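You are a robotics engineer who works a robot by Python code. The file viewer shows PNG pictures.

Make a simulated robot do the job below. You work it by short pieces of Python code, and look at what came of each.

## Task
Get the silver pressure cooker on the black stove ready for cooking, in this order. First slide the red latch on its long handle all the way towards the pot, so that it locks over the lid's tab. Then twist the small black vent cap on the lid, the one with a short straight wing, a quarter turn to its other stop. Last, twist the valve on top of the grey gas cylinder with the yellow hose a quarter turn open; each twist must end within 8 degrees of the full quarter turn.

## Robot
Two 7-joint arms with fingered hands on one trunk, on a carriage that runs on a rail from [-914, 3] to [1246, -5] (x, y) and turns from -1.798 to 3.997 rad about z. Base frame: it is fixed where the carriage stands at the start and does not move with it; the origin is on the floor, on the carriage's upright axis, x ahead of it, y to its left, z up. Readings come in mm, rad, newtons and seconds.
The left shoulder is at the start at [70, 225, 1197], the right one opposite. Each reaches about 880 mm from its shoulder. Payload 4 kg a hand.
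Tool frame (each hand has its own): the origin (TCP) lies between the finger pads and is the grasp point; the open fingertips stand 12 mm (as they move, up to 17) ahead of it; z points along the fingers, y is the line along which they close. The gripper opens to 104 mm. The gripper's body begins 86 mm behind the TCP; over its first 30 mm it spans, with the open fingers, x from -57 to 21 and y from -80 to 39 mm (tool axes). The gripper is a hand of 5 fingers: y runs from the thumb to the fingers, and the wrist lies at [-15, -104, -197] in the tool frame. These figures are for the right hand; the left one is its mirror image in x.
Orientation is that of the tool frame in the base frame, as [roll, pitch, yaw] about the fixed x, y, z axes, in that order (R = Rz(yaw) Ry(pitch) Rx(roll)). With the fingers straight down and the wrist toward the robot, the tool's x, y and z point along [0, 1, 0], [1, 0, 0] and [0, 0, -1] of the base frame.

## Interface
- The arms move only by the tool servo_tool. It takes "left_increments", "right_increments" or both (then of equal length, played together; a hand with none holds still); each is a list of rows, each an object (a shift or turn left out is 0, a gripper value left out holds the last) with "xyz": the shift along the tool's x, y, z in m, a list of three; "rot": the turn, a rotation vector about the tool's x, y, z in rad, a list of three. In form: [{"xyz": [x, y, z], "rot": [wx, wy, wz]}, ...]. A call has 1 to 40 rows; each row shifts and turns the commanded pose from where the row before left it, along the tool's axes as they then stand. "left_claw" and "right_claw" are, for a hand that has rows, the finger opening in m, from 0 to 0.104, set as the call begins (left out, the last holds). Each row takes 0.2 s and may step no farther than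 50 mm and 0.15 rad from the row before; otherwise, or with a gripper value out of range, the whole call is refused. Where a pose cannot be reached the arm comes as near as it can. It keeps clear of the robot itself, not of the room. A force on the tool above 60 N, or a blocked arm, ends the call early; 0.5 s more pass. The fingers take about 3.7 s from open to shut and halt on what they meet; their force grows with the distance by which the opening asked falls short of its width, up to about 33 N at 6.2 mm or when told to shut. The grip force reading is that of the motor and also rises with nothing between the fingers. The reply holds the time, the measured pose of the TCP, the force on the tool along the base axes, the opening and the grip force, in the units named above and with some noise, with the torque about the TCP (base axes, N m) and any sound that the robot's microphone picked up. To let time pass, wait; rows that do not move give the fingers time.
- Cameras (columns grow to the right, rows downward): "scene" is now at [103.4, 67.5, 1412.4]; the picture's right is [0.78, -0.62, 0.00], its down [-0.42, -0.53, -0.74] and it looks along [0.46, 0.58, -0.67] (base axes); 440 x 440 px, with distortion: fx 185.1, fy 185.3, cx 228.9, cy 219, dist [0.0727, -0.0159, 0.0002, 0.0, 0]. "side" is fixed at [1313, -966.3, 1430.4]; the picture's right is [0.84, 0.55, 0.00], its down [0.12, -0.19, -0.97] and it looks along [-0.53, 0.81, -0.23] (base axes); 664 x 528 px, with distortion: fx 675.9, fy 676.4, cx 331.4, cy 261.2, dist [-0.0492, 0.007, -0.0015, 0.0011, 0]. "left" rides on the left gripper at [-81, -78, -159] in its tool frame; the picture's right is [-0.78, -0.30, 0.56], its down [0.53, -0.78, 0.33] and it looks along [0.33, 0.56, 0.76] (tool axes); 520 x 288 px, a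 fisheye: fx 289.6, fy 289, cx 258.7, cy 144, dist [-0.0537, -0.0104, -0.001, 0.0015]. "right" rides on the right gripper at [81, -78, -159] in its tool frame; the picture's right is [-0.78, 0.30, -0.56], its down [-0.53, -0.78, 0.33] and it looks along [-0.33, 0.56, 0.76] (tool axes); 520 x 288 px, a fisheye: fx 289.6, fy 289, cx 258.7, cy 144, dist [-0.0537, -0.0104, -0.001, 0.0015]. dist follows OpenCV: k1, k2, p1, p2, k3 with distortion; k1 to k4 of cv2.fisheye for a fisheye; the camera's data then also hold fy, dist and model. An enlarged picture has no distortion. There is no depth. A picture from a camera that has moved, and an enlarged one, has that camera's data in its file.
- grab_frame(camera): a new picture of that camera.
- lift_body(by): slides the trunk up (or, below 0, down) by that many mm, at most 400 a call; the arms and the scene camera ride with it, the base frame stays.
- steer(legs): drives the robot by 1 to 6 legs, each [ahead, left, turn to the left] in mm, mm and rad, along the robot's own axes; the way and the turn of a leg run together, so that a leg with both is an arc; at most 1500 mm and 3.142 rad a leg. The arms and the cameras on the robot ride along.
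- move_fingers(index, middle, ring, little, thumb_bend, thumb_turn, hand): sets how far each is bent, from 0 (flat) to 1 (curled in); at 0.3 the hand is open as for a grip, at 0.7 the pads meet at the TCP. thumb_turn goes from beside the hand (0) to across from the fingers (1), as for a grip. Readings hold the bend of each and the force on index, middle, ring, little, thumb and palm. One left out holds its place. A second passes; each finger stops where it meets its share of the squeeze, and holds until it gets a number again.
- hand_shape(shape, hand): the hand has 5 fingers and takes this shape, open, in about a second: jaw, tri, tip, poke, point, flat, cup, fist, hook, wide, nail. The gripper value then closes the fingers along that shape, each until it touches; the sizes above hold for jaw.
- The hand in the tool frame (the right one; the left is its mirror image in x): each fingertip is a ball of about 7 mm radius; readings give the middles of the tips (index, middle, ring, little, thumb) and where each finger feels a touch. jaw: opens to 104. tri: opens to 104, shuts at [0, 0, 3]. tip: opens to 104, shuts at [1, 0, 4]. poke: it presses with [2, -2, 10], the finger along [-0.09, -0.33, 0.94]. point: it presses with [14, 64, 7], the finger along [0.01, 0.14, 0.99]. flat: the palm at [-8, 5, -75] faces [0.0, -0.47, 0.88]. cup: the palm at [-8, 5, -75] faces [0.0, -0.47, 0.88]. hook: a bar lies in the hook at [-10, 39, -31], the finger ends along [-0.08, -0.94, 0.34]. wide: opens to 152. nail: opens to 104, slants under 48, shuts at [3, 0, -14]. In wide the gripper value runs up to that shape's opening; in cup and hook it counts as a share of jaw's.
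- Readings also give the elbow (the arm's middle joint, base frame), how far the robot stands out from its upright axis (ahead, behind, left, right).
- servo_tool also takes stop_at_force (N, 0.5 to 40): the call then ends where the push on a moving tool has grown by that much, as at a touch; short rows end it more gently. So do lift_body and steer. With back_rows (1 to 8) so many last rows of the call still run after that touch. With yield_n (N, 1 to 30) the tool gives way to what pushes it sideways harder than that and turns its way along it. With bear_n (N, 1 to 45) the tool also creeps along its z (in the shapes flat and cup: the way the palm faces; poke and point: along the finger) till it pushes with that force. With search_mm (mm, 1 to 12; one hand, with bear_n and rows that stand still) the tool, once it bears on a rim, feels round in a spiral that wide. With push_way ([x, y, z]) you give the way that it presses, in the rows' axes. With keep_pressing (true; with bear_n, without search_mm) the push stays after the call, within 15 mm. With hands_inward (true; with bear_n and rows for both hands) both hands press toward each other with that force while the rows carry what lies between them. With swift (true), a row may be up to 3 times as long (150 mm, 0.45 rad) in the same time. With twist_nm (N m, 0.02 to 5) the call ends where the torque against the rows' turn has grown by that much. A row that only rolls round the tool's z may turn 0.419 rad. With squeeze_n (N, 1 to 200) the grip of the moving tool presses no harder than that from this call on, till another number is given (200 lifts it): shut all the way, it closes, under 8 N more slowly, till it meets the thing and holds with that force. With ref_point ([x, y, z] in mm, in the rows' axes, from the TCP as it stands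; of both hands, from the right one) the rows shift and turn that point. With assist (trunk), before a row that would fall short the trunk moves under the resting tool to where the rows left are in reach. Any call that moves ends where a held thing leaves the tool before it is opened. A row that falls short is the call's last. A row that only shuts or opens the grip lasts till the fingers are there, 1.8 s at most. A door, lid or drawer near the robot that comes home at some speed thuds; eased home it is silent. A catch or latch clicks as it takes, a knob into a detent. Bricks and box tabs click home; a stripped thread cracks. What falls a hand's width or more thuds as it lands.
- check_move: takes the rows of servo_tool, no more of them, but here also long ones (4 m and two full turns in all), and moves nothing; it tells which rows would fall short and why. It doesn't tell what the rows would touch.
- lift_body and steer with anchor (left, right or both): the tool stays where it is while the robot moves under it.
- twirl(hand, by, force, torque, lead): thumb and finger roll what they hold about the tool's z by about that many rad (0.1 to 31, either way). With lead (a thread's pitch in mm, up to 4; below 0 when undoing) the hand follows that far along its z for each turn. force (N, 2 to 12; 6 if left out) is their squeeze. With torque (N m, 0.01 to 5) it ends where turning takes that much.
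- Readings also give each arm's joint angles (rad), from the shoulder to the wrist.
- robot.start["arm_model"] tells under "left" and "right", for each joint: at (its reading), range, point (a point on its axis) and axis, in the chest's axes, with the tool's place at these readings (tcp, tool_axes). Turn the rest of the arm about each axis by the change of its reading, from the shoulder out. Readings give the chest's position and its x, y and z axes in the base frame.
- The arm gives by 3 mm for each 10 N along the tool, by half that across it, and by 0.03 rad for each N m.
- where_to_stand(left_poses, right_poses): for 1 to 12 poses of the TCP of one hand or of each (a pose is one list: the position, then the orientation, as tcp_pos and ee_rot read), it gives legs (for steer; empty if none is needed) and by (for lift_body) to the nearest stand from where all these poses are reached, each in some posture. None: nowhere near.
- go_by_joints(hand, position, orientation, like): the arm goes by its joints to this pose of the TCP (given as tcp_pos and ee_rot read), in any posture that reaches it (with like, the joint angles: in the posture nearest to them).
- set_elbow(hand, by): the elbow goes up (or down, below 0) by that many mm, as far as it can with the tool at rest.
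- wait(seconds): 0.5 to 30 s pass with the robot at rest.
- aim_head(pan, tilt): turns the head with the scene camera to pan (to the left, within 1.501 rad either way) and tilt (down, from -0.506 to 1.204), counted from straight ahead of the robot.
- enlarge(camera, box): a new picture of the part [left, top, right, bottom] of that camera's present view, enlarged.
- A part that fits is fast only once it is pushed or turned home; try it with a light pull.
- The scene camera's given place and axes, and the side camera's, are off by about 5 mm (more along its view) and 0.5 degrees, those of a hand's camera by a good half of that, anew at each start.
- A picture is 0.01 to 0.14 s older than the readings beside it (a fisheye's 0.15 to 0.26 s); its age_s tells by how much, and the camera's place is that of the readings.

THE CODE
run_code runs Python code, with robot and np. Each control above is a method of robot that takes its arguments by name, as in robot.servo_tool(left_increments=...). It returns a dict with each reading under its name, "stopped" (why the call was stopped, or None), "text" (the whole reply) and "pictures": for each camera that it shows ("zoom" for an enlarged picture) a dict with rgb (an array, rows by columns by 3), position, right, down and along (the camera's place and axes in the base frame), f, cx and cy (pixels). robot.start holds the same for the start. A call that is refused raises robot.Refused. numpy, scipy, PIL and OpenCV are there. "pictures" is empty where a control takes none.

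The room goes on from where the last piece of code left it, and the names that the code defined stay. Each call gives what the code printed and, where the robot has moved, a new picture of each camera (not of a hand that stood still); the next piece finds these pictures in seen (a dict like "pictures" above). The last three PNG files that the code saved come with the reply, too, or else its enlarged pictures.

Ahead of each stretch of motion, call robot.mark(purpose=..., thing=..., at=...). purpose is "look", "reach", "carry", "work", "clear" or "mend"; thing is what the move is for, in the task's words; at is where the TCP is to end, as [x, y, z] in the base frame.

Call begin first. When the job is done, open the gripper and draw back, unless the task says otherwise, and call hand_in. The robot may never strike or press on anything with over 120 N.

Request:
begin()

```text
The code runs in /workdir/runs/start0.
time_s: 0.0
left_tcp_pos: [370.3, 479.4, 1263.8]
left_ee_rot: [3.141, 0.0, 1.569]
left_contact_force: [-0.3, 0.4, 0.2]
left_torque: [-0.01, -0.01, 0.03]
left_width: 103.6
left_finger_force: 0.0
left_shape: jaw
left_bend: [0.3, 0.3, 0.3, 0.3, 0.3, 0.97]
left_finger forces: [0.1, 0.1, 0.1, 0.0, 0.0, 0.0]
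left_fingertips: [[-5.4, 57.2, 2.6], [11.4, 59.2, 4.5], [27.9, 60.0, -0.3], [42.8, 56.8, -19.3], [0.1, -58.9, 2.7]]
left_joint angles: [-0.091, 1.559, 1.031, 1.868, 1.649, -1.854, 0.297]
left_elbow: [83.2, 564.4, 1208.1]
right_tcp_pos: [547.0, 23.7, 1280.7]
right_ee_rot: [-3.142, 0.0, 1.571]
right_contact_force: [-0.3, -0.6, 0.5]
right_torque: [-0.01, 0.0, 0.02]
right_width: 103.8
right_finger_force: 0.0
right_shape: jaw
right_bend: [0.3, 0.3, 0.3, 0.3, 0.3, 0.97]
right_finger forces: [0.1, 0.1, 0.0, 0.1, 0.0, 0.1]
right_fingertips: [[5.5, 59.4, 3.7], [-10.2, 58.8, 3.2], [-27.7, 59.2, 0.6], [-43.3, 56.9, -19.1], [-0.1, -58.8, 2.1]]
right_joint angles: [2.046, 0.213, -1.328, 1.443, -1.766, 1.752, -1.948]
right_elbow: [366.8, -278.1, 1352.1]
trunk travel left (down, up): [-692.0, 248.0]
robot x, y, heading: [-0.1, -1.8, -0.002]
stands out: [1467.0, 1134.0, 625.0, 348.0]
chest position: [0.2, 0.7, 1196.9]
chest axes: [[1.0, 0.0, 0.0], [0.0, 1.0, 0.0], [0.0, 0.0, 1.0]]
head pan, tilt: [0.902, 0.74]
at 0 s; pictures: scene, right, left, side
```

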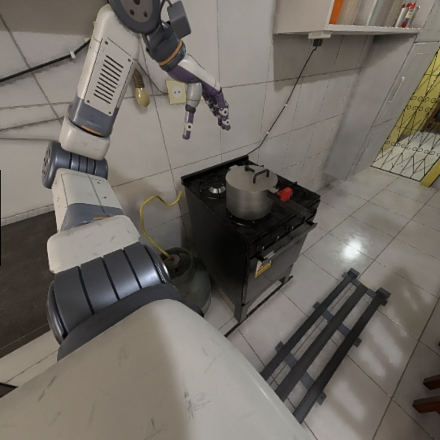

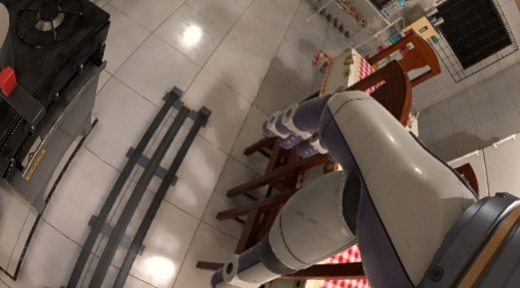

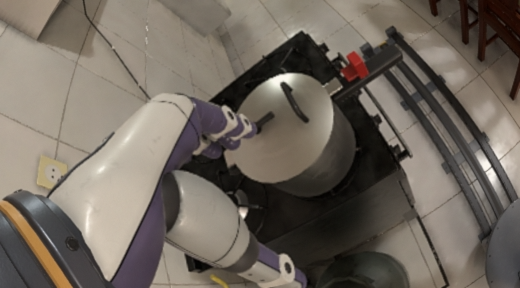

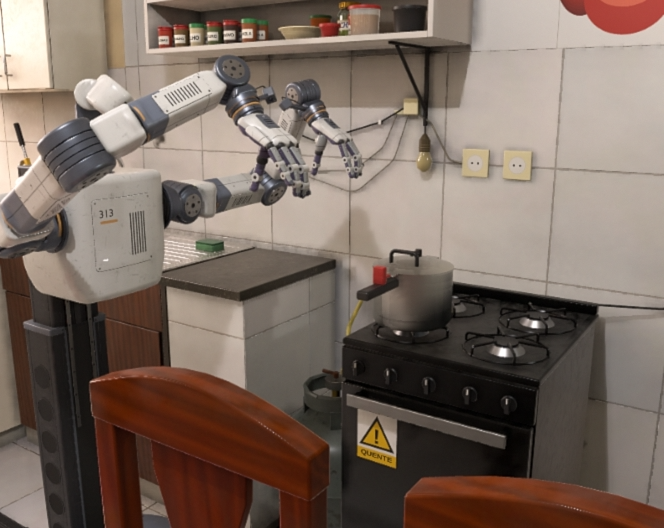

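```python
import numpy as np, cv2, json
from PIL import Image
print(robot.start.keys())
print(json.dumps(robot.start['arm_model'],indent=0)[:3000].replace('\n',' '))
for k,v in robot.start['pictures'].items():
    print(k,{a:b for a,b in v.items() if a!='rgb'})
Z={}
def zoom(cam,box,name):
    r=robot.enlarge(camera=cam,box=box)
    p=r['pictures']['zoom']
    Z[name]=p
    Image.fromarray(p['rgb']).save(name+'.png')
    print(name,p['rgb'].shape,{a:b for a,b in p.items() if a!='rgb'})
    return p
zoom('scene',[215,150,305,230],'s0')
zoom('side',[345,235,465,345],'d0')
zoom('left',[220,30,410,200],'l0');
```

```text
dict_keys(['stopped', 'text', 'time_s', 'left_tcp_pos', 'left_ee_rot', 'left_contact_force', 'left_torque', 'left_width', 'left_finger_force', 'left_shape', 'left_bend', 'left_finger forces', 'left_fingertips', 'left_joint angles', 'left_elbow', 'right_tcp_pos', 'right_ee_rot', 'right_contact_force', 'right_torque', 'right_width', 'right_finger_force', 'right_shape', 'right_bend', 'right_finger forces', 'right_fingertips', 'right_joint angles', 'right_elbow', 'trunk travel left (down, up)', 'robot x, y, heading', 'stands out', 'chest position', 'chest axes', 'head pan, tilt', 'pictures', 'arm_model'])
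{ "left": { "at": [ -0.09146, 1.5584, 1.03097, 1.8668, 1.65003, -1.85389, 0.29688 ], "range": [ [ -1.15192, 2.96706 ], [ -0.40143, 2.56563 ], [ -2.56563, 2.56563 ], [ 0.03491, 2.51327 ], [ -2.86234, 2.86234 ], [ -2.00713, 2.00713 ], [ -3.00197, 3.00197 ] ], "point": [ [ 70.0, 155.0, 0.0 ], [ 70.0, 225.0, 0.0 ], [ 69.9, 327.0, -1.3 ], [ 81.4, 565.2, 11.9 ], [ 142.6, 555.6, 95.8 ], [ 265.5, 494.3, 264.6 ], [ 298.6, 494.3, 220.7 ] ], "axis": [ [ 0.0, -1.0, 0.0 ], [ 0.9958, 0.0, -0.0913 ], [ 0.0011, -0.9999, 0.0124 ], [ 0.8073, -0.0064, -0.5901 ], [ -0.5648, 0.2815, -0.7757 ], [ -0.2345, -0.956, -0.1762 ], [ -0.6019, 0.0005, 0.7986 ] ], "slides": [ false, false, false, false, false, false, false ], "tcp": [ 370.0, 479.2, 67.4 ], "tool_axes": [ [ 0.0009, 1.0, 0.0001 ], [ 1.0, -0.0009, 0.0001 ], [ 0.0001, 0.0001, -1.0 ] ] }, "right": { "at": [ 2.04518, 0.21241, -1.32767, 1.44409, -1.76592, 1.75144, -1.94726 ], "range": [ [ -1.15192, 2.96706 ], [ -0.40143, 2.56563 ], [ -2.56563, 2.56563 ], [ 0.03491, 2.51327 ], [ -2.86234, 2.86234 ], [ -2.00713, 2.00713 ], [ -3.00197, 3.00197 ] ], "point": [ [ 70.0, -155.0, 0.0 ], [ 70.0, -225.0, 0.0 ], [ 158.7, -246.5, 45.6 ], [ 367.1, -277.7, 158.0 ], [ 402.7, -190.6, 203.1 ], [ 442.2, 8.4, 281.8 ], [ 475.3, 8.4, 237.9 ] ], "axis": [ [ 0.0, -1.0, 0.0 ], [ 0.4569, 0.0, -0.8895 ], [ 0.8695, -0.2108, 0.4466 ], [ -0.4886, -0.2353, 0.8402 ], [ 0.1814, 0.9145, 0.3616 ], [ -0.7425, 0.3684, -0.5594 ], [ 0.6017, 0.0, -0.7987 ] ], "slides": [ false, false, false, false, false, false, false ], "tcp": [ 546.6, 23.4, 84.5 ], "tool_axes": [ [ 0.0006, 1.0, 0.0004 ], [ 1.0, -0.0006, -0.0002 ], [ -0.0002, 0.0004, -1.0 ] ] } }
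scene {'position': array([ 103.4,   67.5, 1412.4]), 'right': array([ 0.7845, -0.6201,  0.    ]), 'down': array([-0.4183, -0.5292, -0.7382]), 'along': array([ 0.4578,  0.5792, -0.6745]), 'f': 185.1, 'cx': 228.9, 'cy': 219.0, 'fy': 185.3, 'dist': array([ 0.0727, -0.0159,  0.0002,  0.    ,  0.    ]), 'model': 'radial', 'age_s': 0.044}
right {'position': array([ 469.1,  104.5, 1440.7]), 'right': array([ 0.2954, -0.7774,  0.5555]), 'down': array([-0.777 , -0.5338, -0.3337]), 'along': array([ 0.5558, -0.333 , -0.7616]), 'f': 289.6, 'cx': 258.7, 'cy': 144.0, 'fy': 289.0, 'dist': array([-0.0537, -0.0104, -0.001 ,  0.0015]), 'model': 'fisheye', 'age_s': 0.189}
left {'position': array([ 292.3,  399. , 1422.9]), 'right': array([-0.2976, -0.776 , -0.5561]), 'down': array([-0.7764,  0.5356, -0.3319]), 'along': array([ 0.5554,  0.333 , -0.762 ]), 'f': 289.6, 'cx': 258.7, 'cy': 144.0, 'fy': 289.0, 'dist': array([-0.0537, -0.0104, -0.001 ,  0.0015]), 'model': 'fisheye', 'age_s': 0.23}
side {'position': array([1313. , -966.3, 1430.4]), 'right': array([0.8364, 0.5481, 0.    ]), 'down': array([ 0.1236, -0.1887, -0.9742]), 'along': array([-0.5339,  0.8149, -0.2256]), 'f': 675.9, 'cx': 331.4, 'cy': 261.2, 'fy': 676.4, 'dist': array([-0.0492,  0.007 , -0.0015,  0.0011,  0.    ]), 'model': 'radial', 'age_s': 0.068}
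s0 (440, 440, 3) {'position': array([ 103.4,   67.5, 1412.4]), 'right': array([ 0.7845, -0.6201,  0.    ]), 'down': array([-0.4183, -0.5292, -0.7382]), 'along': array([ 0.4578,  0.5792, -0.6745]), 'f': 914.0, 'cx': 68.4, 'cy': 361.3, 'age_s': 0.044}
d0 (524, 664, 3) {'position': array([1313. , -966.3, 1430.4]), 'right': array([0.8364, 0.5481, 0.    ]), 'down': array([ 0.1236, -0.1887, -0.9742]), 'along': array([-0.5339,  0.8149, -0.2256]), 'f': 3210.7, 'cx': -18.5, 'cy': 124.4, 'age_s': 0.068}
l0 (520, 520, 3) {'position': array([ 292.3,  399. , 1422.9]), 'right': array([-0.2976, -0.776 , -0.5561]), 'down': array([-0.7764,  0.5356, -0.3319]), 'along': array([ 0.5554,  0.333 , -0.762 ]), 'f': 667.5, 'cx': 95.7, 'cy': 345.9, 'age_s': 0.23}
at 0 s; pictures: s0.png, d0.png, l0.png
```

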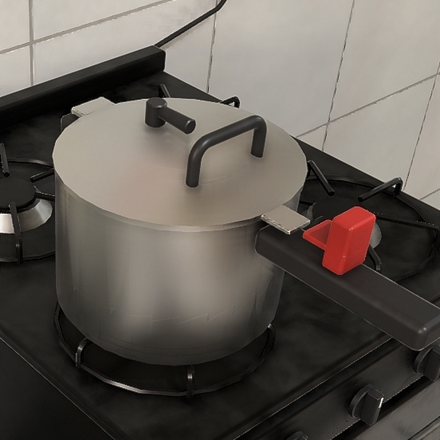

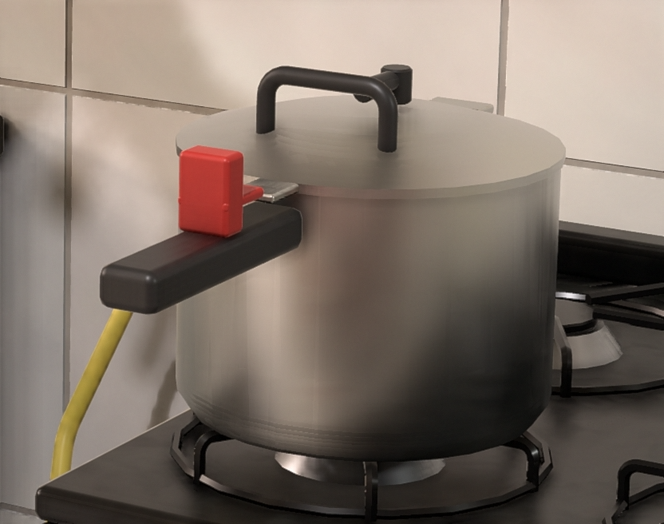

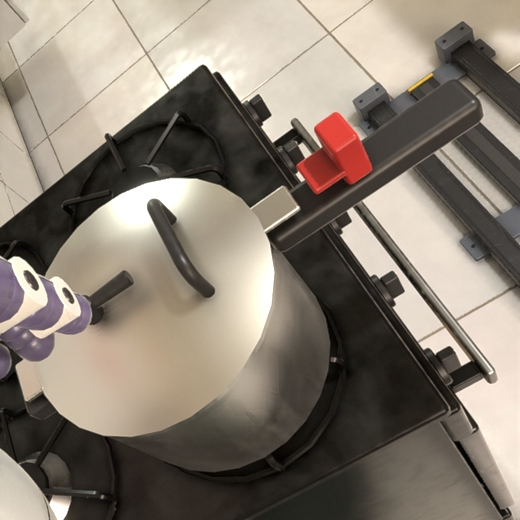

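```python
zoom('scene',[238,162,274,198],'s1')
zoom('scene',[262,182,298,218],'s2')
zoom('scene',[140,225,215,300],'s3');
```

```text
s1 (440, 440, 3) {'position': array([ 103.4,   67.5, 1412.4]), 'right': array([ 0.7845, -0.6201,  0.    ]), 'down': array([-0.4183, -0.5292, -0.7382]), 'along': array([ 0.4578,  0.5792, -0.6745]), 'f': 2275.1, 'cx': -111.5, 'cy': 695.6, 'age_s': 0.044}
s2 (440, 440, 3) {'position': array([ 103.4,   67.5, 1412.4]), 'right': array([ 0.7845, -0.6201,  0.    ]), 'down': array([-0.4183, -0.5292, -0.7382]), 'along': array([ 0.4578,  0.5792, -0.6745]), 'f': 2275.1, 'cx': -403.0, 'cy': 452.3, 'age_s': 0.044}
s3 (440, 440, 3) {'position': array([ 103.4,   67.5, 1412.4]), 'right': array([ 0.7845, -0.6201,  0.    ]), 'down': array([-0.4183, -0.5292, -0.7382]), 'along': array([ 0.4578,  0.5792, -0.6745]), 'f': 1101.8, 'cx': 521.3, 'cy': -35.2, 'age_s': 0.044}
at 0 s; pictures: s1.png, s2.png, s3.png
```

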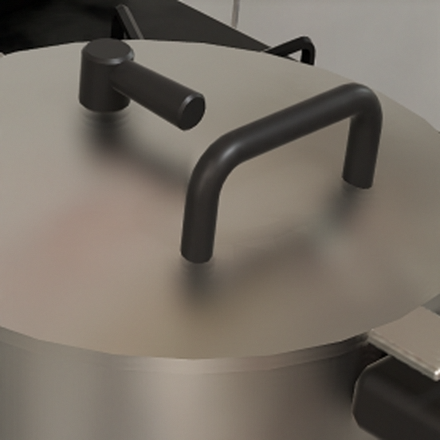

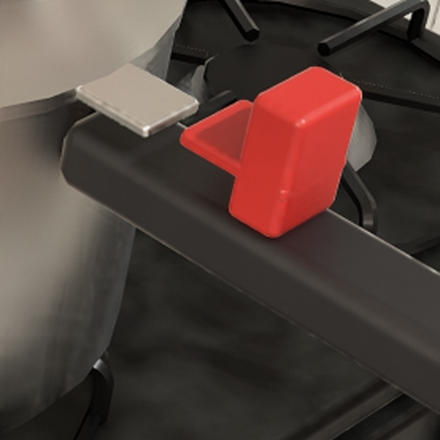

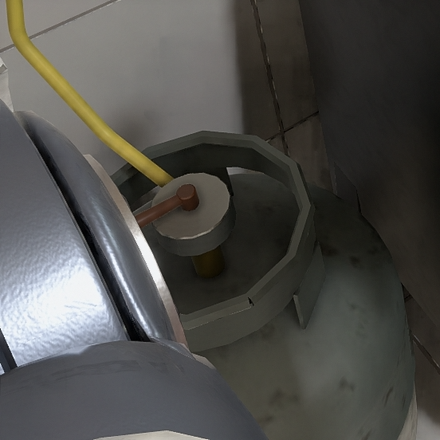

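```python
zoom('left',[240,75,320,155],'l1')
zoom('left',[315,35,405,115],'l2')
zoom('left',[315,228,415,288],'l3');
```

```text
l1 (520, 520, 3) {'position': array([ 292.3,  399. , 1422.9]), 'right': array([-0.2976, -0.776 , -0.5561]), 'down': array([-0.7764,  0.5356, -0.3319]), 'along': array([ 0.5554,  0.333 , -0.762 ]), 'f': 1808.6, 'cx': 119.9, 'cy': 449.4, 'age_s': 0.23}
l2 (520, 520, 3) {'position': array([ 292.3,  399. , 1422.9]), 'right': array([-0.2976, -0.776 , -0.5561]), 'down': array([-0.7764,  0.5356, -0.3319]), 'along': array([ 0.5554,  0.333 , -0.762 ]), 'f': 1280.4, 'cx': -254.1, 'cy': 614.2, 'age_s': 0.23}
l3 (520, 520, 3) {'position': array([ 292.3,  399. , 1422.9]), 'right': array([-0.2976, -0.776 , -0.5561]), 'down': array([-0.7764,  0.5356, -0.3319]), 'along': array([ 0.5554,  0.333 , -0.762 ]), 'f': 1049.8, 'cx': -214.9, 'cy': -239.6, 'age_s': 0.23}
at 0 s; pictures: l1.png, l2.png, l3.png
```

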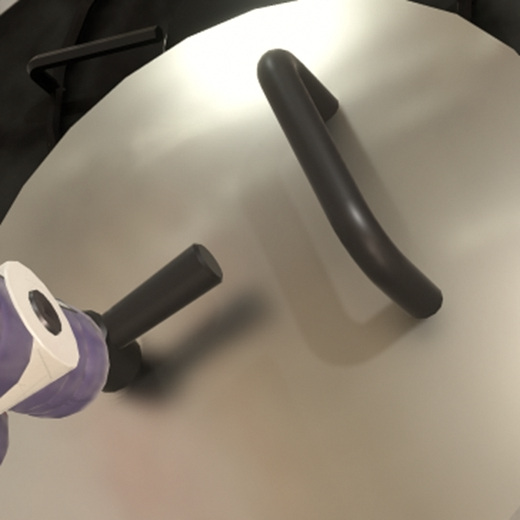

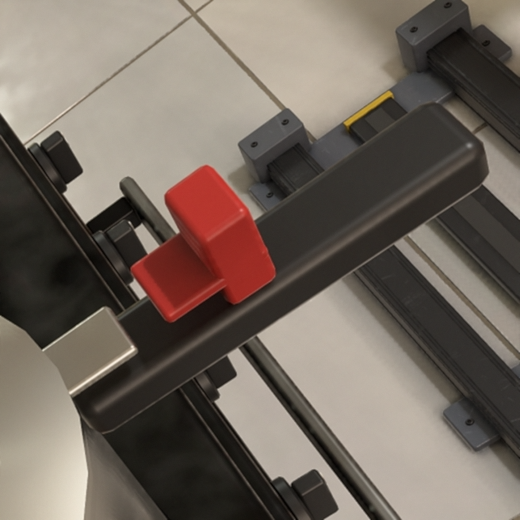

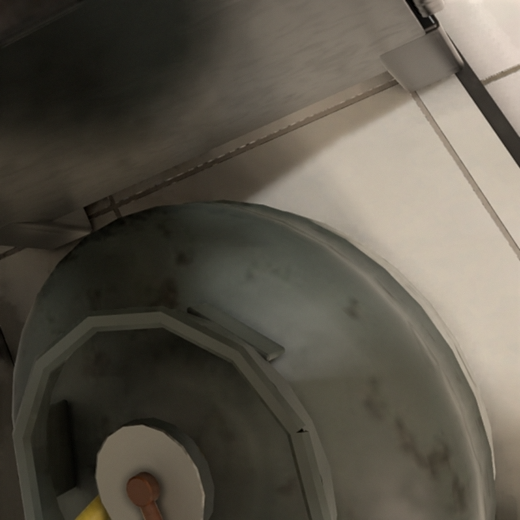

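```python
zoom('side',[352,242,432,306],'d1')
zoom('side',[285,355,365,435],'d2')
zoom('right',[0,50,80,130],'r1');
```

```text
d1 (524, 664, 3) {'position': array([1313. , -966.3, 1430.4]), 'right': array([0.8364, 0.5481, 0.    ]), 'down': array([ 0.1236, -0.1887, -0.9742]), 'along': array([-0.5339,  0.8149, -0.2256]), 'f': 5528.2, 'cx': -164.2, 'cy': 156.6, 'age_s': 0.068}
d2 (524, 664, 3) {'position': array([1313. , -966.3, 1430.4]), 'right': array([0.8364, 0.5481, 0.    ]), 'down': array([ 0.1236, -0.1887, -0.9742]), 'along': array([-0.5339,  0.8149, -0.2256]), 'f': 4392.6, 'cx': 374.0, 'cy': -610.5, 'age_s': 0.068}
r1 (520, 520, 3) {'position': array([ 469.1,  104.5, 1440.7]), 'right': array([ 0.2954, -0.7774,  0.5555]), 'down': array([-0.777 , -0.5338, -0.3337]), 'along': array([ 0.5558, -0.333 , -0.7616]), 'f': 657.5, 'cx': 1001.4, 'cy': 461.0, 'age_s': 0.189}
at 0 s; pictures: d1.png, d2.png, r1.png
```

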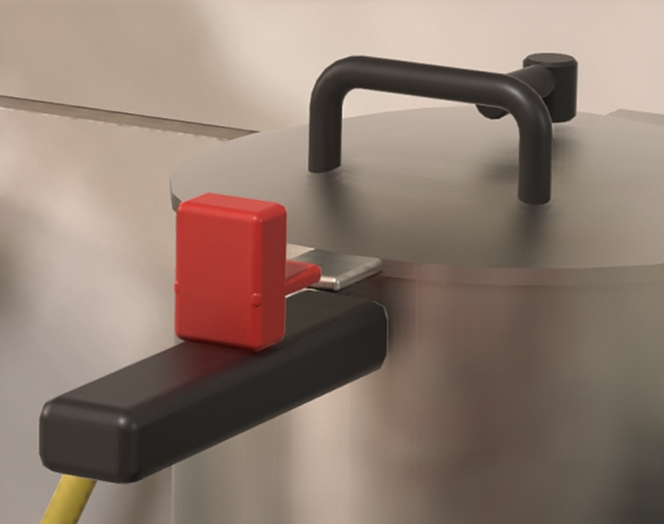

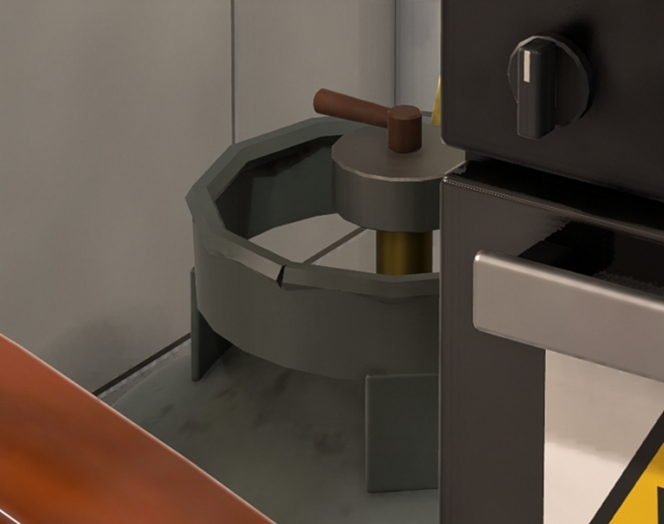

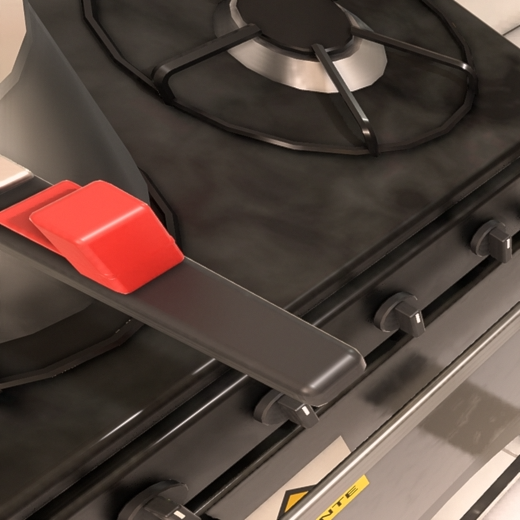

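```python
def ray(p,uv):
    u,v=uv
    if 'dist' in p and p.get('dist') is not None:
        K=np.array([[p['f'],0,p['cx']],[0,p.get('fy',p['f']),p['cy']],[0,0,1]])
        pt=np.array([[[u,v]]],float)
        if p['model']=='fisheye': x,y=cv2.fisheye.undistortPoints(pt,K,np.array(p['dist'],float))[0,0]
        else: x,y=cv2.undistortPoints(pt,K,np.array(p['dist'],float))[0,0]
    else:
        x=(u-p['cx'])/p['f']; y=(v-p['cy'])/p['f']
    d=p['along']+x*p['right']+y*p['down']
    return np.array(p['position'],float),d/np.linalg.norm(d)
def proj(p,X):
    d=np.array(X,float)-p['position']
    c=np.array([d@p['right'],d@p['down'],d@p['along']])
    if 'dist' in p and p.get('dist') is not None:
        K=np.array([[p['f'],0,p['cx']],[0,p.get('fy',p['f']),p['cy']],[0,0,1]])
        if p['model']=='fisheye': return cv2.fisheye.projectPoints(c.reshape(1,1,3),np.zeros(3),np.zeros(3),K,np.array(p['dist'],float))[0][0,0]
        return cv2.projectPoints(c.reshape(1,1,3),np.zeros(3),np.zeros(3),K,np.array(p['dist'],float))[0][0,0]
    return np.array([p['cx']+p['f']*c[0]/c[2],p['cy']+p['f']*c[1]/c[2]])
def tri(obs,name=''):
    A=np.zeros((3,3));b=np.zeros(3);R=[]
    for n,uv in obs:
        o,d=ray(Z[n],uv);M=np.eye(3)-np.outer(d,d);A+=M;b+=M@o;R.append((o,d))
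    X=np.linalg.solve(A,b)
    print(name,X.round(1),'res',[round(float(np.linalg.norm(np.cross(X-o,d))),1) for o,d in R])
    return X
def onz(n,uv,z):
    o,d=ray(Z[n],uv);return o+d*(z-o[2])/d[2]
lt=tri([('s2',(307,93)),('l2',(205,201)),('d1',(232,204)),('r1',(88,209))],'latch top')
tri([('s2',(307,93)),('l2',(205,201)),('r1',(88,209))],'latch top')
tri([('s2',(145,128)),('l2',(135,348)),('d1',(290,280))][:2],'tab corner near')
tri([('s2',(197,102)),('l2',(106,307)),('d1',(333,280)),('r1',(32,173))],'tab corner far')
tri([('s1',(106,50)),('d1',(550,58))],'cap top')
tri([('s1',(191,112)),('l1',(208,264))],'wing end')
tri([('s1',(196,256)),('l1',(425,302)),('d1',(324,168))],'bar foot1')
tri([('s1',(357,182)),('l1',(325,106)),('d1',(535,199))],'bar foot2')
tri([('s3',(188,191)),('l3',(141,489)),('d2',(404,111))],'valve top')
tri([('l2',(456,127)),('d1',(85,410)),('r1',(333,374))],'handle end top')
```

```text
latch top [ 581.7  354.  1069.1] res [5.0, 3.8, 1.2, 4.5]
latch top [ 581.9  354.2 1069.4] res [5.1, 4.0, 4.2]
tab corner near [ 563.8  394.  1044.7] res [3.0, 3.0]
tab corner far [ 592.8  395.6 1039.6] res [4.8, 2.9, 1.8, 4.9]
cap top [ 579.4  557.1 1073.2] res [0.5, 0.5]
wing end [ 576.8  511.4 1072.4] res [3.0, 3.0]
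bar foot1 [ 545.3  472.6 1050.7] res [3.5, 3.2, 0.9]
bar foot2 [ 615.9  472.1 1050.8] res [4.3, 4.1, 1.1]
valve top [234.6 703.8 612.3] res [1.2, 1.6, 1.3]
handle end top [ 582.   273.2 1027.4] res [2.1, 0.6, 2.7]
at 0 s; pictures: none, as the robot has not moved
```

```python
for k,v in robot.start['pictures'].items(): Z[k+'_0']=v
zoom('side',[140,200,400,420],'d3')
zoom('scene',[0,150,240,390],'s4')
zoom('scene',[160,130,340,340],'s5');
```

```text
d3 (524, 664, 3) {'position': array([1313. , -966.3, 1430.4]), 'right': array([0.8364, 0.5481, 0.    ]), 'down': array([ 0.1236, -0.1887, -0.9742]), 'along': array([-0.5339,  0.8149, -0.2256]), 'f': 1598.1, 'cx': 478.7, 'cy': 144.9, 'age_s': 0.068}
s4 (440, 440, 3) {'position': array([ 103.4,   67.5, 1412.4]), 'right': array([ 0.7845, -0.6201,  0.    ]), 'down': array([-0.4183, -0.5292, -0.7382]), 'along': array([ 0.4578,  0.5792, -0.6745]), 'f': 352.0, 'cx': 406.6, 'cy': 129.7, 'age_s': 0.044}
s5 (440, 440, 3) {'position': array([ 103.4,   67.5, 1412.4]), 'right': array([ 0.7845, -0.6201,  0.    ]), 'down': array([-0.4183, -0.5292, -0.7382]), 'along': array([ 0.4578,  0.5792, -0.6745]), 'f': 397.1, 'cx': 176.6, 'cy': 187.5, 'age_s': 0.044}
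at 0 s; pictures: d3.png, s4.png, s5.png
```

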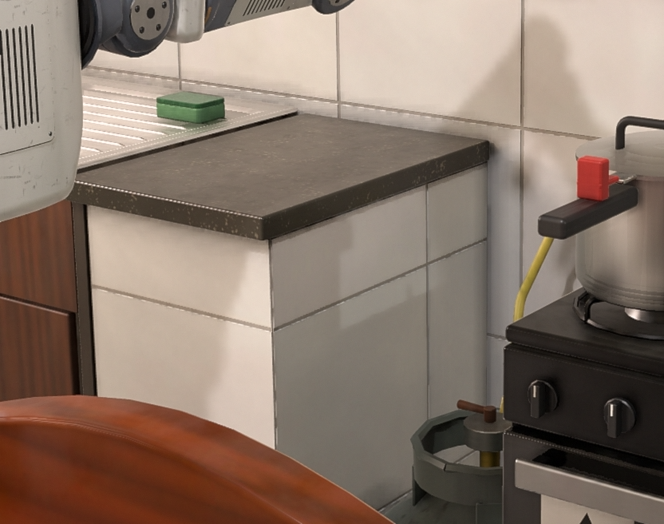

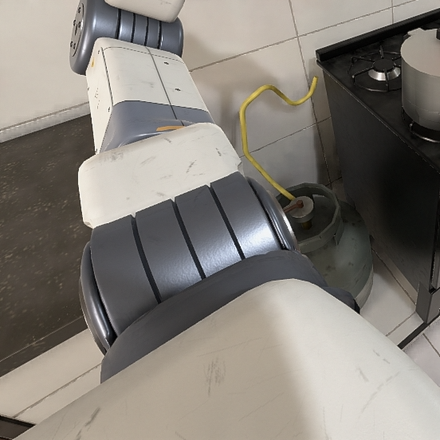

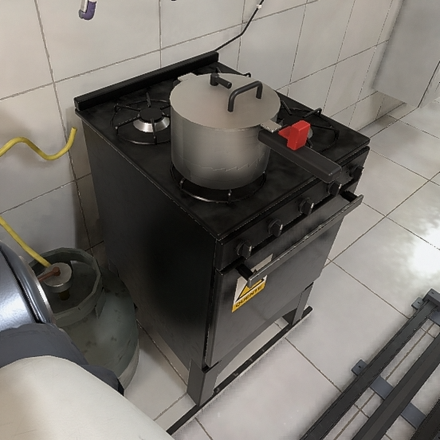

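```python
tri([('s5',(219,237)),('d3',(507,329))],'stove FL')
tri([('s5',(369,141)),('side_0',(538,383))],'stove FR')
for z in (880,900,920):
    print(z,onz('d3',(264,217),z).round(),onz('d3',(488,142),z).round(),onz('d3',(76,185),z).round(), onz('s4',(0,143),z).round(),onz('s4',(88,115),z).round(),onz('s4',(0,362),z).round(),onz('s4',(84,317),z).round())
print('stove BL',onz('s5',(75,100),900))
from scipy.spatial.transform import Rotation as Rot
from scipy.optimize import least_squares
AM=robot.start['arm_model']
def fk(hand,q,chest=np.array([0,0,1197.]),Rc=np.eye(3)):
    m=AM[hand];R=np.eye(3);t=np.zeros(3);pts=[]
    for i in range(7):
        p=np.array(m['point'][i]);a=np.array(m['axis'][i]);a=a/np.linalg.norm(a)
        pts.append(R@p+t)
        Ri=Rot.from_rotvec(a*(q[i]-m['at'][i])).as_matrix()
        t=R@(p-Ri@p)+t;R=R@Ri
    P=R@np.array(m['tcp'])+t;T=R@np.array(m['tool_axes']).T
    return Rc@P+chest,Rc@T,np.array(pts)@Rc.T+chest
print(fk('left',robot.start['left_joint angles']))
print('valve wing end',onz('d2',(318,101),608),onz('d2',(404,111),612.3))
print(onz('s3',(188,191),612.3),onz('s3',(137,218),606))
```

```text
stove FL [458.2 391.7 858.1] res [1.0, 1.0]
stove FR [948.3 392.4 853.4] res [1.1, 1.1]
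880 [  5. 530. 880.] [  12. 1046.  880.] [-319.  513.  880.] [-248. 1034.  880.] [ -91. 1029.  880.] [-229.  501.  880.] [-138.  499.  880.]
900 [ 52. 476. 900.] [ 59. 973. 900.] [-260.  459.  900.] [-235.  998.  900.] [-84. 993. 900.] [-216.  485.  900.] [-129.  483.  900.]
920 [100. 421. 920.] [106. 900. 920.] [-201.  406.  920.] [-222.  962.  920.] [-76. 957. 920.] [-204.  469.  920.] [-120.  467.  920.]
stove BL [453.03564359 922.89932311 900.        ]
(array([ 369.96964232,  479.08638583, 1264.62906602]), array([[ 7.47163993e-04,  9.99999824e-01,  7.83021395e-04],
       [ 9.99997706e-01, -7.48876374e-04,  2.20151600e-03],
       [ 2.20201199e-03,  7.81464719e-04, -9.99997280e-01]]), array([[  70.        ,  155.        , 1197.        ],
       [  70.        ,  225.        , 1197.        ],
       [  69.90615769,  327.00076386, 1195.76090131],
       [  81.41258292,  565.19220774, 1209.10886901],
       [ 142.56345481,  555.41414245, 1293.02412571],
       [ 265.33266366,  493.75612336, 1461.78890296],
       [ 298.4626435 ,  493.85338711, 1417.91163122]]))
valve wing end [187.8403926  701.13320812 608.        ] [235.49875306 704.72966895 612.3       ]
[233.77859121 704.96109898 612.3       ] [187.50766543 711.24357778 606.        ]
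at 0 s; pictures: none, as the robot has not moved
```

```python
R0=np.array([[0,1,0],[1,0,0],[0,0,-1.]]).T
def Rz(a): return Rot.from_euler('z',a).as_matrix()
def rpy(R): return Rot.from_matrix(R).as_euler('xyz')
def ik(hand,P,T,q0,chest,Rc=np.eye(3),w=3):
    rg=np.array(AM[hand]['range']);q0=np.clip(q0,rg[:,0]+1e-3,rg[:,1]-1e-3)
    def f(q):
        p,t,_=fk(hand,q,chest,Rc)
        return np.r_[p-P,300*Rot.from_matrix(t@T.T).as_rotvec(),w*(q-q0)]
    s=least_squares(f,q0,bounds=(rg[:,0],rg[:,1]))
    return s.x,np.linalg.norm(s.fun[:6])
np.set_printoptions(precision=2,suppress=True,linewidth=170)
cap=np.array([579,557,1070.]);val=np.array([235,704,608.])
for x0 in (0,120,200):
    ch=np.array([x0,0,1197.]);q=np.array(robot.start['left_joint angles'])
    print('x0',x0)
    def show(n,P,T,q,ch):
        q,e=ik('left',P,T,q,ch);print(' ',n,round(e,1),q,fk('left',q,ch)[2][3].round());return q
    q=show('latch',np.array([582,354,1060.]),R0,q,ch)
    qc=show('cap',cap+[0,-33,0],R0,q,ch)
    for s in (-1,1):
        q=qc
        for a in (45,90):
            Rr=Rz(np.radians(a*s));q=show(f'cap{a*s}',cap+Rr@[0,-33,0],Rr@R0,q,ch)
    qv=show('over valve',np.array([202,704,1050.]),Rz(np.pi/2)@R0,q,ch)
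    for zc in (1000,900,800):
        ch=np.array([x0,0,zc]);q=qv
        for a in (0,45,90):
            Rr=Rz(np.radians(a));q=show(f'val z{zc} {a}',val+Rr@[-33,0,0],Rr@Rz(np.pi/2)@R0,q,ch)
```

```text
x0 0
  latch 0.1 [-0.89  2.    0.9   1.82  1.4  -0.95  0.73] [ 200.  527. 1286.]
  cap 0.1 [-0.9   1.82  0.94  1.47  1.65 -0.97  0.12] [ 155.  551. 1249.]
  cap-45 0.1 [-1.12  1.88  1.15  1.12  2.22 -1.28 -1.02] [ 182.  544. 1242.]
  cap-90 9.1 [-1.15  2.27  0.55  0.49  2.86 -1.82 -2.05] [ 285.  477. 1274.]
  cap45 0.1 [-0.92  2.    0.88  1.48  1.25 -1.2   1.15] [ 203.  527. 1281.]
  cap90 0.0 [-1.06  2.28  0.86  1.13  1.35 -1.55  1.75] [ 279.  474. 1299.]
  over valve 0.1 [-1.15  0.95  1.57  1.98  0.84 -1.76  1.15] [ -96.  513. 1123.]
  val z1000 0 0.1 [-0.93  0.79  0.83  1.82  0.45 -1.27  1.37] [-106.  477.  853.]
  val z1000 45 0.1 [-0.53  0.84  0.63  1.7   0.36 -1.89  1.95] [-26. 486. 803.]
  val z1000 90 0.1 [-0.31  1.16  0.25  1.33  0.99 -2.01  2.79] [ 48. 538. 868.]
  val z900 0 0.0 [-1.1   0.85  1.13  1.95  0.64 -1.44  1.31] [-115.  492.  796.]
  val z900 45 0.1 [-0.87  1.06  0.91  1.83  0.7  -1.98  2.07] [-39. 530. 793.]
  val z900 90 0.1 [-1.05  1.4   0.87  1.47  1.35 -2.01  2.88] [ 39. 563. 867.]
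  val z800 0 0.0 [-1.15  0.9   1.43  1.99  0.79 -1.66  1.2 ] [-106.  504.  717.]
  val z800 45 29.3 [-1.15  1.12  1.3   1.86  0.86 -2.01  2.01] [-46. 540. 742.]
  val z800 90 77.0 [-1.15  1.43  1.08  1.4   1.34 -2.01  2.81] [ 48. 564. 780.]
x0 120
  latch 0.1 [-0.54  1.65  0.71  2.23  1.29 -1.18  0.78] [ 224.  563. 1225.]
  cap 0.0 [-0.5   1.38  0.86  1.85  1.41 -1.32  0.14] [ 178.  562. 1148.]
  cap-45 0.1 [-0.44  1.46  0.77  1.54  1.94 -1.47 -0.84] [ 192.  564. 1168.]
  cap-90 0.1 [-0.78  1.78  0.78  1.14  2.34 -1.78 -1.76] [ 259.  555. 1247.]
  cap45 0.1 [-0.6   1.61  0.79  1.9   1.08 -1.46  1.13] [ 216.  564. 1211.]
  cap90 0.0 [-0.77  1.91  0.78  1.68  1.2  -1.73  1.87] [ 289.  541. 1278.]
  over valve 0.1 [-1.15  0.65  1.72  2.05  0.88 -1.7   0.88] [ -49.  445. 1094.]
  val z1000 0 0.0 [-0.89  0.4   1.1   1.88  0.43 -1.21  0.92] [-41. 375. 800.]
  val z1000 45 0.0 [-0.57  0.45  1.01  1.86  0.07 -1.83  1.51] [ 38. 390. 744.]
  val z1000 90 0.1 [ 0.26  0.35  1.29  1.57 -0.87 -2.01  1.48] [275. 360. 699.]
  val z900 0 0.0 [-1.02  0.48  1.32  2.02  0.62 -1.4   0.93] [-56. 400. 743.]
  val z900 45 0.1 [-0.84  0.66  1.16  1.99  0.41 -2.01  1.66] [  3. 447. 722.]
  val z900 90 29.6 [-1.15  1.04  1.07  1.66  1.1  -2.01  2.71] [ 49. 526. 827.]
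  val z800 0 0.0 [-1.11  0.59  1.59  2.06  0.81 -1.61  0.9 ] [-54. 430. 680.]
  val z800 45 23.4 [-1.15  0.76  1.46  2.03  0.72 -2.01  1.74] [-21. 474. 704.]
  val z800 90 106.2 [-1.15  0.97  1.26  1.69  1.03 -2.01  2.57] [ 32. 517. 723.]
x0 200
  latch 0.1 [-0.29  1.28  0.7   2.46  1.27 -1.54  0.68] [ 260.  555. 1112.]
  cap 0.0 [-0.34  1.08  1.    2.03  1.32 -1.65  0.04] [ 232.  533. 1057.]
  cap-45 0.0 [-0.22  1.14  0.93  1.74  1.72 -1.85 -0.75] [ 253.  540. 1069.]
  cap-90 0.1 [-0.3   1.44  0.69  1.41  2.07 -2.01 -1.56] [ 275.  564. 1161.]
  cap45 0.1 [-0.33  1.26  0.79  2.13  0.94 -1.77  0.94] [ 253.  553. 1105.]
  cap90 0.1 [-0.51  1.63  0.69  1.95  1.06 -1.94  1.83] [ 300.  564. 1219.]
  over valve 0.1 [-1.08  0.49  1.84  2.01  0.89 -1.7   0.63] [  11.  403. 1065.]
  val z1000 0 0.0 [-0.79  0.22  1.33  1.85  0.49 -1.18  0.56] [ 41. 317. 766.]
  val z1000 45 0.0 [-0.5   0.26  1.27  1.89 -0.04 -1.72  1.19] [119. 331. 714.]
  val z1000 90 0.1 [ 0.06  0.35  1.4   1.65 -0.72 -2.01  1.42] [292. 361. 689.]
  val z900 0 0.0 [-0.91  0.3   1.5   1.98  0.65 -1.4   0.6 ] [ 20. 346. 703.]
  val z900 45 0.0 [-0.7   0.43  1.36  2.03  0.2  -1.96  1.27] [ 79. 383. 667.]
  val z900 90 0.1 [ 0.34  0.46  1.47  1.78 -1.1  -2.01  1.03] [371. 394. 622.]
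  val z800 0 0.0 [-1.02  0.43  1.72  2.03  0.82 -1.61  0.63] [ 11. 384. 646.]
  val z800 45 6.0 [-1.15  0.59  1.58  2.07  0.67 -2.01  1.54] [ 21. 430. 689.]
  val z800 90 105.8 [-1.15  0.7   1.4   1.82  0.84 -2.01  2.32] [ 45. 458. 696.]
at 0 s; pictures: none, as the robot has not moved
```

```python
def boxd(p,lo,hi):
    d=np.maximum(np.maximum(np.array(lo)-p,p-np.array(hi)),0);return np.linalg.norm(d,axis=-1)
BOX={'counter':([-900,465,0],[60,1000,905]),'stove':([452,380,0],[955,1000,880]),'knobs':([460,325,650],[950,400,850]),'pot':([470,410,850],[690,650,1092]),'handle':([562,262,1000],[602,420,1072]),'wall':([-2000,965,0],[3000,1100,3000])}
def clear(hand,q,ch,Rc):
    P,T,pts=fk(hand,q,ch,Rc);sx=-1 if hand=='left' else 1
    segs=[(pts[1],pts[3],65),(pts[3],pts[5],55),(pts[5],pts[6],48),(P+T@[sx*81,-78,-159],P+T@[sx*81,-85,-175],28)]
    out={}
    for k,(lo,hi) in BOX.items():
        out[k]=min((boxd(np.linspace(a,b,12),lo,hi)-r).min() for a,b,r in segs)
    return out
rg=np.array(AM['left']['range'])
def margin(q): return np.minimum(q-rg[:,0],rg[:,1]-q).min()
res=[]
for hd in (0,20,40):
  Rc=Rz(np.radians(hd))
  for x0 in (100,200,300,400,500):
    for zc in (1197,1130,1060):
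        ch=np.array([x0,0,zc]);q=np.array([-0.6,1.61,0.79,1.9,1.08,-1.46,1.13]);m=[];c=[];E=[];el=[]
        for a,dz in ((0,300),(0,150),(0,0),(30,0),(60,0),(90,0)):
            Rr=Rz(np.radians(a));q,e=ik('left',val+Rr@[-33,0,dz],Rr@Rz(np.pi/2)@R0,q,ch,Rc)
            m.append(margin(q));c.append(min(clear('left',q,ch,Rc).values()));E.append(e);el.append(q[3])
        print(hd,x0,zc,'err',round(max(E),1),'marg',np.array(m),'clr',np.array(c).round(),'q',q)
```

```text
0 100 1197 err 0.0 marg [0.05 0.25 0.52 0.73 0.52 0.33] clr [101.  19. -42.  11.  56.  58.] q [ 0.03  0.45  0.93  0.94 -0.3  -1.68  2.13]
0 100 1130 err 0.0 marg [0.1  0.25 0.45 0.66 0.34 0.12] clr [ 29. -15. -41.   4.  47.  58.] q [-0.02  0.43  0.98  1.21 -0.32 -1.88  2.03]
0 100 1060 err 0.1 marg [0.17 0.27 0.42 0.49 0.15 0.  ] clr [-45. -55. -46.  -3.  37.  58.] q [ 0.1   0.38  1.12  1.41 -0.58 -2.01  1.78]
0 200 1197 err 0.1 marg [0.   0.22 0.47 0.58 0.62 0.42] clr [122.  26.  12.  72.  91.  58.] q [-0.07  0.34  1.24  1.08 -0.44 -1.59  1.91]
0 200 1130 err 0.1 marg [0.01 0.21 0.42 0.56 0.48 0.22] clr [71. -3.  5. 65. 91. 58.] q [-0.1   0.32  1.26  1.33 -0.44 -1.78  1.8 ]
0 200 1060 err 0.1 marg [0.06 0.24 0.41 0.57 0.3  0.04] clr [  5. -20.   4.  60.  91.  58.] q [-0.12  0.34  1.28  1.52 -0.45 -1.96  1.69]
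0 300 1197 err 0.1 marg [0.   0.22 0.44 0.51 0.56 0.56] clr [133.  58.  60. 105.  91.  56.] q [-0.11  0.3   1.53  1.1  -0.53 -1.44  1.69]
0 300 1130 err 0.1 marg [0.   0.21 0.41 0.48 0.54 0.37] clr [ 92.  40.  54. 105.  91.  58.] q [-0.13  0.27  1.53  1.35 -0.5  -1.63  1.58]
0 300 1060 err 0.1 marg [0.   0.22 0.41 0.49 0.46 0.18] clr [ 46.  30.  53. 105.  91.  58.] q [-0.17  0.29  1.53  1.54 -0.48 -1.82  1.49]
0 400 1197 err 0.1 marg [0.   0.22 0.44 0.55 0.6  0.72] clr [ 95.  79.  72.  73.  13. -27.] q [-0.13  0.34  1.85  1.01 -0.62 -1.25  1.47]
0 400 1130 err 0.1 marg [0.   0.22 0.41 0.5  0.56 0.54] clr [ 50.  50.  50.  50.  23. -19.] q [-0.18  0.3   1.79  1.27 -0.52 -1.47  1.39]
0 400 1060 err 0.1 marg [0.   0.23 0.42 0.49 0.56 0.35] clr [ 34.  34.  34.  34.  18. -21.] q [-0.21  0.3   1.79  1.47 -0.49 -1.65  1.29]
0 500 1197 err 2.4 marg [0.   0.21 0.14 0.45 0.35 0.37] clr [ 50.  33.   1. -14. -47. -55.] q [-0.23  0.47  2.2   0.77 -0.73 -1.03  1.31]
0 500 1130 err 0.1 marg [0.   0.21 0.39 0.59 0.53 0.52] clr [ -6. -12. -25. -32. -55. -65.] q [-0.27  0.38  2.05  1.08 -0.53 -1.28  1.22]
0 500 1060 err 0.1 marg [0.   0.24 0.41 0.52 0.49 0.51] clr [-32. -32. -34. -34. -56. -65.] q [-0.28  0.38  2.06  1.29 -0.5  -1.47  1.11]
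20 100 1197 err 0.0 marg [0.3  0.55 0.84 0.73 0.44 0.31] clr [119.  26. -55. -41.  -1.  37.] q [ 0.35  0.46  0.26  0.77 -0.15 -1.7   2.31]
20 100 1130 err 0.0 marg [0.35 0.43 0.72 0.55 0.24 0.07] clr [ 54.  10. -55. -55. -20.  12.] q [ 0.27  0.49  0.28  1.07 -0.11 -1.94  2.27]
20 100 1060 err 0.1 marg [0.2  0.41 0.61 0.39 0.06 0.  ] clr [ -7. -43. -55. -55. -41.  58.] q [ 0.4   0.25  0.69  1.29 -0.7  -2.01  1.86]
20 200 1197 err 0.0 marg [0.16 0.35 0.64 0.82 0.53 0.32] clr [105.  22. -38.  18.  65.  58.] q [ 0.13  0.37  0.62  1.03 -0.34 -1.69  2.09]
20 200 1130 err 0.0 marg [0.23 0.32 0.54 0.68 0.34 0.12] clr [ 34.  -7. -41.   6.  51.  58.] q [ 0.08  0.38  0.64  1.29 -0.33 -1.89  2.  ]
20 200 1060 err 0.1 marg [0.23 0.34 0.48 0.5  0.15 0.  ] clr [-39. -51. -46.  -4.  35.  58.] q [ 0.18  0.29  0.8   1.48 -0.59 -2.01  1.74]
20 300 1197 err 0.1 marg [0.06 0.27 0.54 0.68 0.65 0.43] clr [123.  31.  18.  81.  91.  58.] q [ 0.04  0.3   0.94  1.14 -0.48 -1.57  1.85]
20 300 1130 err 0.1 marg [0.13 0.28 0.48 0.67 0.51 0.25] clr [67.  2. 12. 75. 91. 58.] q [ 0.01  0.28  0.96  1.38 -0.48 -1.76  1.74]
20 300 1060 err 0.1 marg [0.22 0.32 0.47 0.65 0.32 0.06] clr [  2. -12.  11.  70.  91.  58.] q [-0.01  0.32  0.96  1.57 -0.47 -1.95  1.64]
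20 400 1197 err 0.1 marg [0.   0.23 0.48 0.63 0.61 0.59] clr [142.  64.  64. 105.  91.  41.] q [-0.01  0.29  1.23  1.14 -0.55 -1.42  1.64]
20 400 1130 err 0.1 marg [0.06 0.25 0.45 0.6  0.59 0.41] clr [ 96.  47.  61. 105.  89.  40.] q [-0.03  0.27  1.24  1.38 -0.53 -1.6   1.52]
20 400 1060 err 0.1 marg [0.12 0.29 0.46 0.62 0.48 0.22] clr [ 48.  40.  61. 105.  80.  41.] q [-0.06  0.3   1.24  1.58 -0.51 -1.79  1.42]
20 500 1197 err 0.1 marg [0.   0.23 0.52 0.66 0.65 0.75] clr [ 82.  79.  72.  54. -11. -47.] q [ 0.01  0.35  1.57  1.03 -0.66 -1.21  1.4 ]
20 500 1130 err 0.1 marg [0.02 0.23 0.45 0.64 0.63 0.57] clr [ 32.  32.  32.  31.   4. -38.] q [-0.07  0.32  1.49  1.29 -0.53 -1.44  1.33]
20 500 1060 err 0.1 marg [0.02 0.24 0.43 0.64 0.63 0.37] clr [ 13.  13.  13.  13.   6. -33.] q [-0.13  0.34  1.46  1.48 -0.46 -1.64  1.27]
40 100 1197 err 213.8 marg [0.03 0.   0.   0.   0.   0.  ] clr [153.  72.  18.  51.  77.  92.] q [-1.15  2.57  0.06  1.66  2.   -0.73  2.96]
40 100 1130 err 159.3 marg [0.2 0.  0.  0.  0.  0. ] clr [153.  75.  27.  69.  88. 102.] q [-1.15  2.57  0.11  1.61  2.02 -0.85  2.93]
40 100 1060 err 106.6 marg [0.35 0.01 0.   0.   0.   0.  ] clr [143.  49.  32.  71.  95. 110.] q [-1.15  2.57  0.19  1.54  2.04 -1.    2.9 ]
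40 200 1197 err 184.7 marg [0.34 0.   0.   0.   0.   0.  ] clr [153.  77.  17.  49.  85. 111.] q [-1.15  2.39 -0.    1.7   1.82 -0.73  2.97]
40 200 1130 err 127.7 marg [0.45 0.01 0.   0.   0.   0.  ] clr [136.  61.  23.  73. 112. 134.] q [-1.15  2.48 -0.    1.65  1.94 -0.79  2.92]
40 200 1060 err 70.1 marg [0.47 0.3  0.   0.   0.   0.  ] clr [ 74.  33.  30.  85. 116.  98.] q [-1.15  2.57  0.    1.59  2.07 -0.88  2.85]
40 300 1197 err 0.0 marg [0.31 0.6  0.89 0.9  0.57 0.36] clr [138.  31. -23.  31.  78.  58.] q [ 0.27  0.35  0.27  0.97 -0.32 -1.65  2.07]
40 300 1130 err 0.0 marg [0.37 0.49 0.77 0.73 0.38 0.15] clr [ 73.  12. -37.  12.  56.  58.] q [ 0.21  0.4   0.25  1.24 -0.26 -1.86  2.01]
40 300 1060 err 0.1 marg [0.39 0.45 0.66 0.56 0.19 0.  ] clr [ 10. -21. -44.  -6.  32.  58.] q [ 0.25  0.32  0.4   1.43 -0.46 -2.01  1.79]
40 400 1197 err 0.1 marg [0.21 0.43 0.74 0.84 0.73 0.47] clr [129.  41.  29.  90.  91.  58.] q [ 0.16  0.32  0.59  1.07 -0.46 -1.53  1.84]
40 400 1130 err 0.0 marg [0.28 0.39 0.63 0.81 0.54 0.27] clr [81. 14. 19. 79. 91. 58.] q [ 0.1   0.34  0.59  1.32 -0.42 -1.74  1.75]
40 400 1060 err 0.0 marg [0.39 0.41 0.57 0.7  0.34 0.07] clr [25. -6. 12. 68. 91. 58.] q [ 0.08  0.4   0.57  1.51 -0.36 -1.93  1.69]
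40 500 1197 err 0.1 marg [0.16 0.38 0.69 0.79 0.71 0.64] clr [138.  72.  72. 105.  77.  25.] q [ 0.13  0.33  0.9   1.04 -0.55 -1.37  1.62]
40 500 1130 err 0.1 marg [0.23 0.37 0.6  0.8  0.71 0.44] clr [104.  57.  68. 105.  81.  32.] q [ 0.07  0.33  0.89  1.3  -0.5  -1.57  1.52]
40 500 1060 err 0.1 marg [0.32 0.41 0.56 0.76 0.51 0.24] clr [64. 49. 65. 94. 77. 37.] q [ 0.04  0.38  0.86  1.49 -0.44 -1.77  1.44]
at 0 s; pictures: none, as the robot has not moved
```

```python
S={'r':robot.start}
def rep(r,keys=('tcp_pos','ee_rot','contact_force','torque','width','finger_force','finger forces','joint angles','elbow')):
    S['r']=r
    print('t',r.get('time_s'),'stopped:',r['stopped'],'|',' '.join(f"{k}={r.get('left_'+k)}" for k in keys),'chest',r.get('chest position'))
    for k in r:
        if 'sound' in k or 'heard' in k: print(k,r[k])
    return r
robot.mark(purpose='reach',thing='red latch',at=[582,354,1060])
r=rep(robot.steer(legs=[[120,0,0]]))
r=rep(robot.hand_shape(shape='tip',hand='left'))
print(r['text'])
```

```text
t 1.9 stopped: None | tcp_pos=[491.2, 478.2, 1264.3] ee_rot=[3.141, 0.0, 1.569] contact_force=[0.7, 0.3, 0.1] torque=[0.02, 0.0, -0.01] width=103.7 finger_force=0.1 finger forces=[0.0, 0.1, 0.0, 0.0, 0.0, 0.0] joint angles=[-0.091, 1.559, 1.031, 1.868, 1.651, -1.854, 0.297] elbow=[203.7, 563.6, 1207.0] chest [119.9, 0.4, 1197.5]
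t 2.8 stopped: None | tcp_pos=[492.3, 478.8, 1263.4] ee_rot=[3.141, 0.0, 1.571] contact_force=[0.0, -0.6, 0.0] torque=[0.02, -0.01, -0.04] width=103.3 finger_force=0.1 finger forces=[0.0, 0.0, 0.0, 0.0, 0.0, 0.0] joint angles=[-0.091, 1.559, 1.031, 1.868, 1.649, -1.854, 0.297] elbow=[203.7, 563.6, 1207.0] chest [121.0, -0.9, 1197.2]
time_s: 2.8
left_tcp_pos: [492.3, 478.8, 1263.4]
left_ee_rot: [3.141, 0.0, 1.571]
left_contact_force: [0.0, -0.6, 0.0]
left_torque: [0.02, -0.01, -0.04]
left_width: 103.3
left_finger_force: 0.1
left_shape: tip
left_bend: [0.31, 0.9, 0.92, 0.92, 0.3, 0.97]
left_finger forces: [0.0, 0.0, 0.0, 0.0, 0.0, 0.0]
left_fingertips: [[-0.4, 58.7, 3.5], [9.1, -4.3, -42.4], [24.3, -8.0, -50.6], [36.6, -8.8, -55.3], [0.1, -58.9, 2.7]]
left_joint angles: [-0.091, 1.559, 1.031, 1.868, 1.649, -1.854, 0.297]
left_elbow: [203.7, 563.6, 1207.0]
right_tcp_pos: [669.8, 22.9, 1281.0]
right_ee_rot: [-3.142, 0.0, 1.571]
right_contact_force: [-0.9, 0.0, 0.1]
right_torque: [-0.03, 0.02, 0.01]
right_width: 103.8
right_finger_force: 0.1
right_shape: jaw
right_bend: [0.3, 0.3, 0.3, 0.3, 0.3, 0.97]
right_finger forces: [0.1, 0.1, 0.0, 0.1, 0.0, 0.0]
right_fingertips: [[5.5, 59.4, 3.7], [-10.2, 58.8, 3.2], [-27.7, 59.2, 0.6], [-43.3, 56.9, -19.1], [-0.1, -58.8, 2.1]]
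right_joint angles: [2.046, 0.213, -1.328, 1.443, -1.766, 1.752, -1.948]
right_elbow: [488.9, -278.0, 1355.2]
trunk travel left (down, up): [-692.0, 248.0]
robot x, y, heading: [119.0, 1.4, 0.004]
stands out: [1345.0, 1256.0, 625.0, 348.0]
chest position: [121.0, -0.9, 1197.2]
chest axes: [[1.0, -0.0001, -0.0001], [0.0001, 1.0, 0.0], [0.0001, 0.0, 1.0]]
head pan, tilt: [0.902, 0.74]
at 3 s; pictures: scene, right, left, side
```

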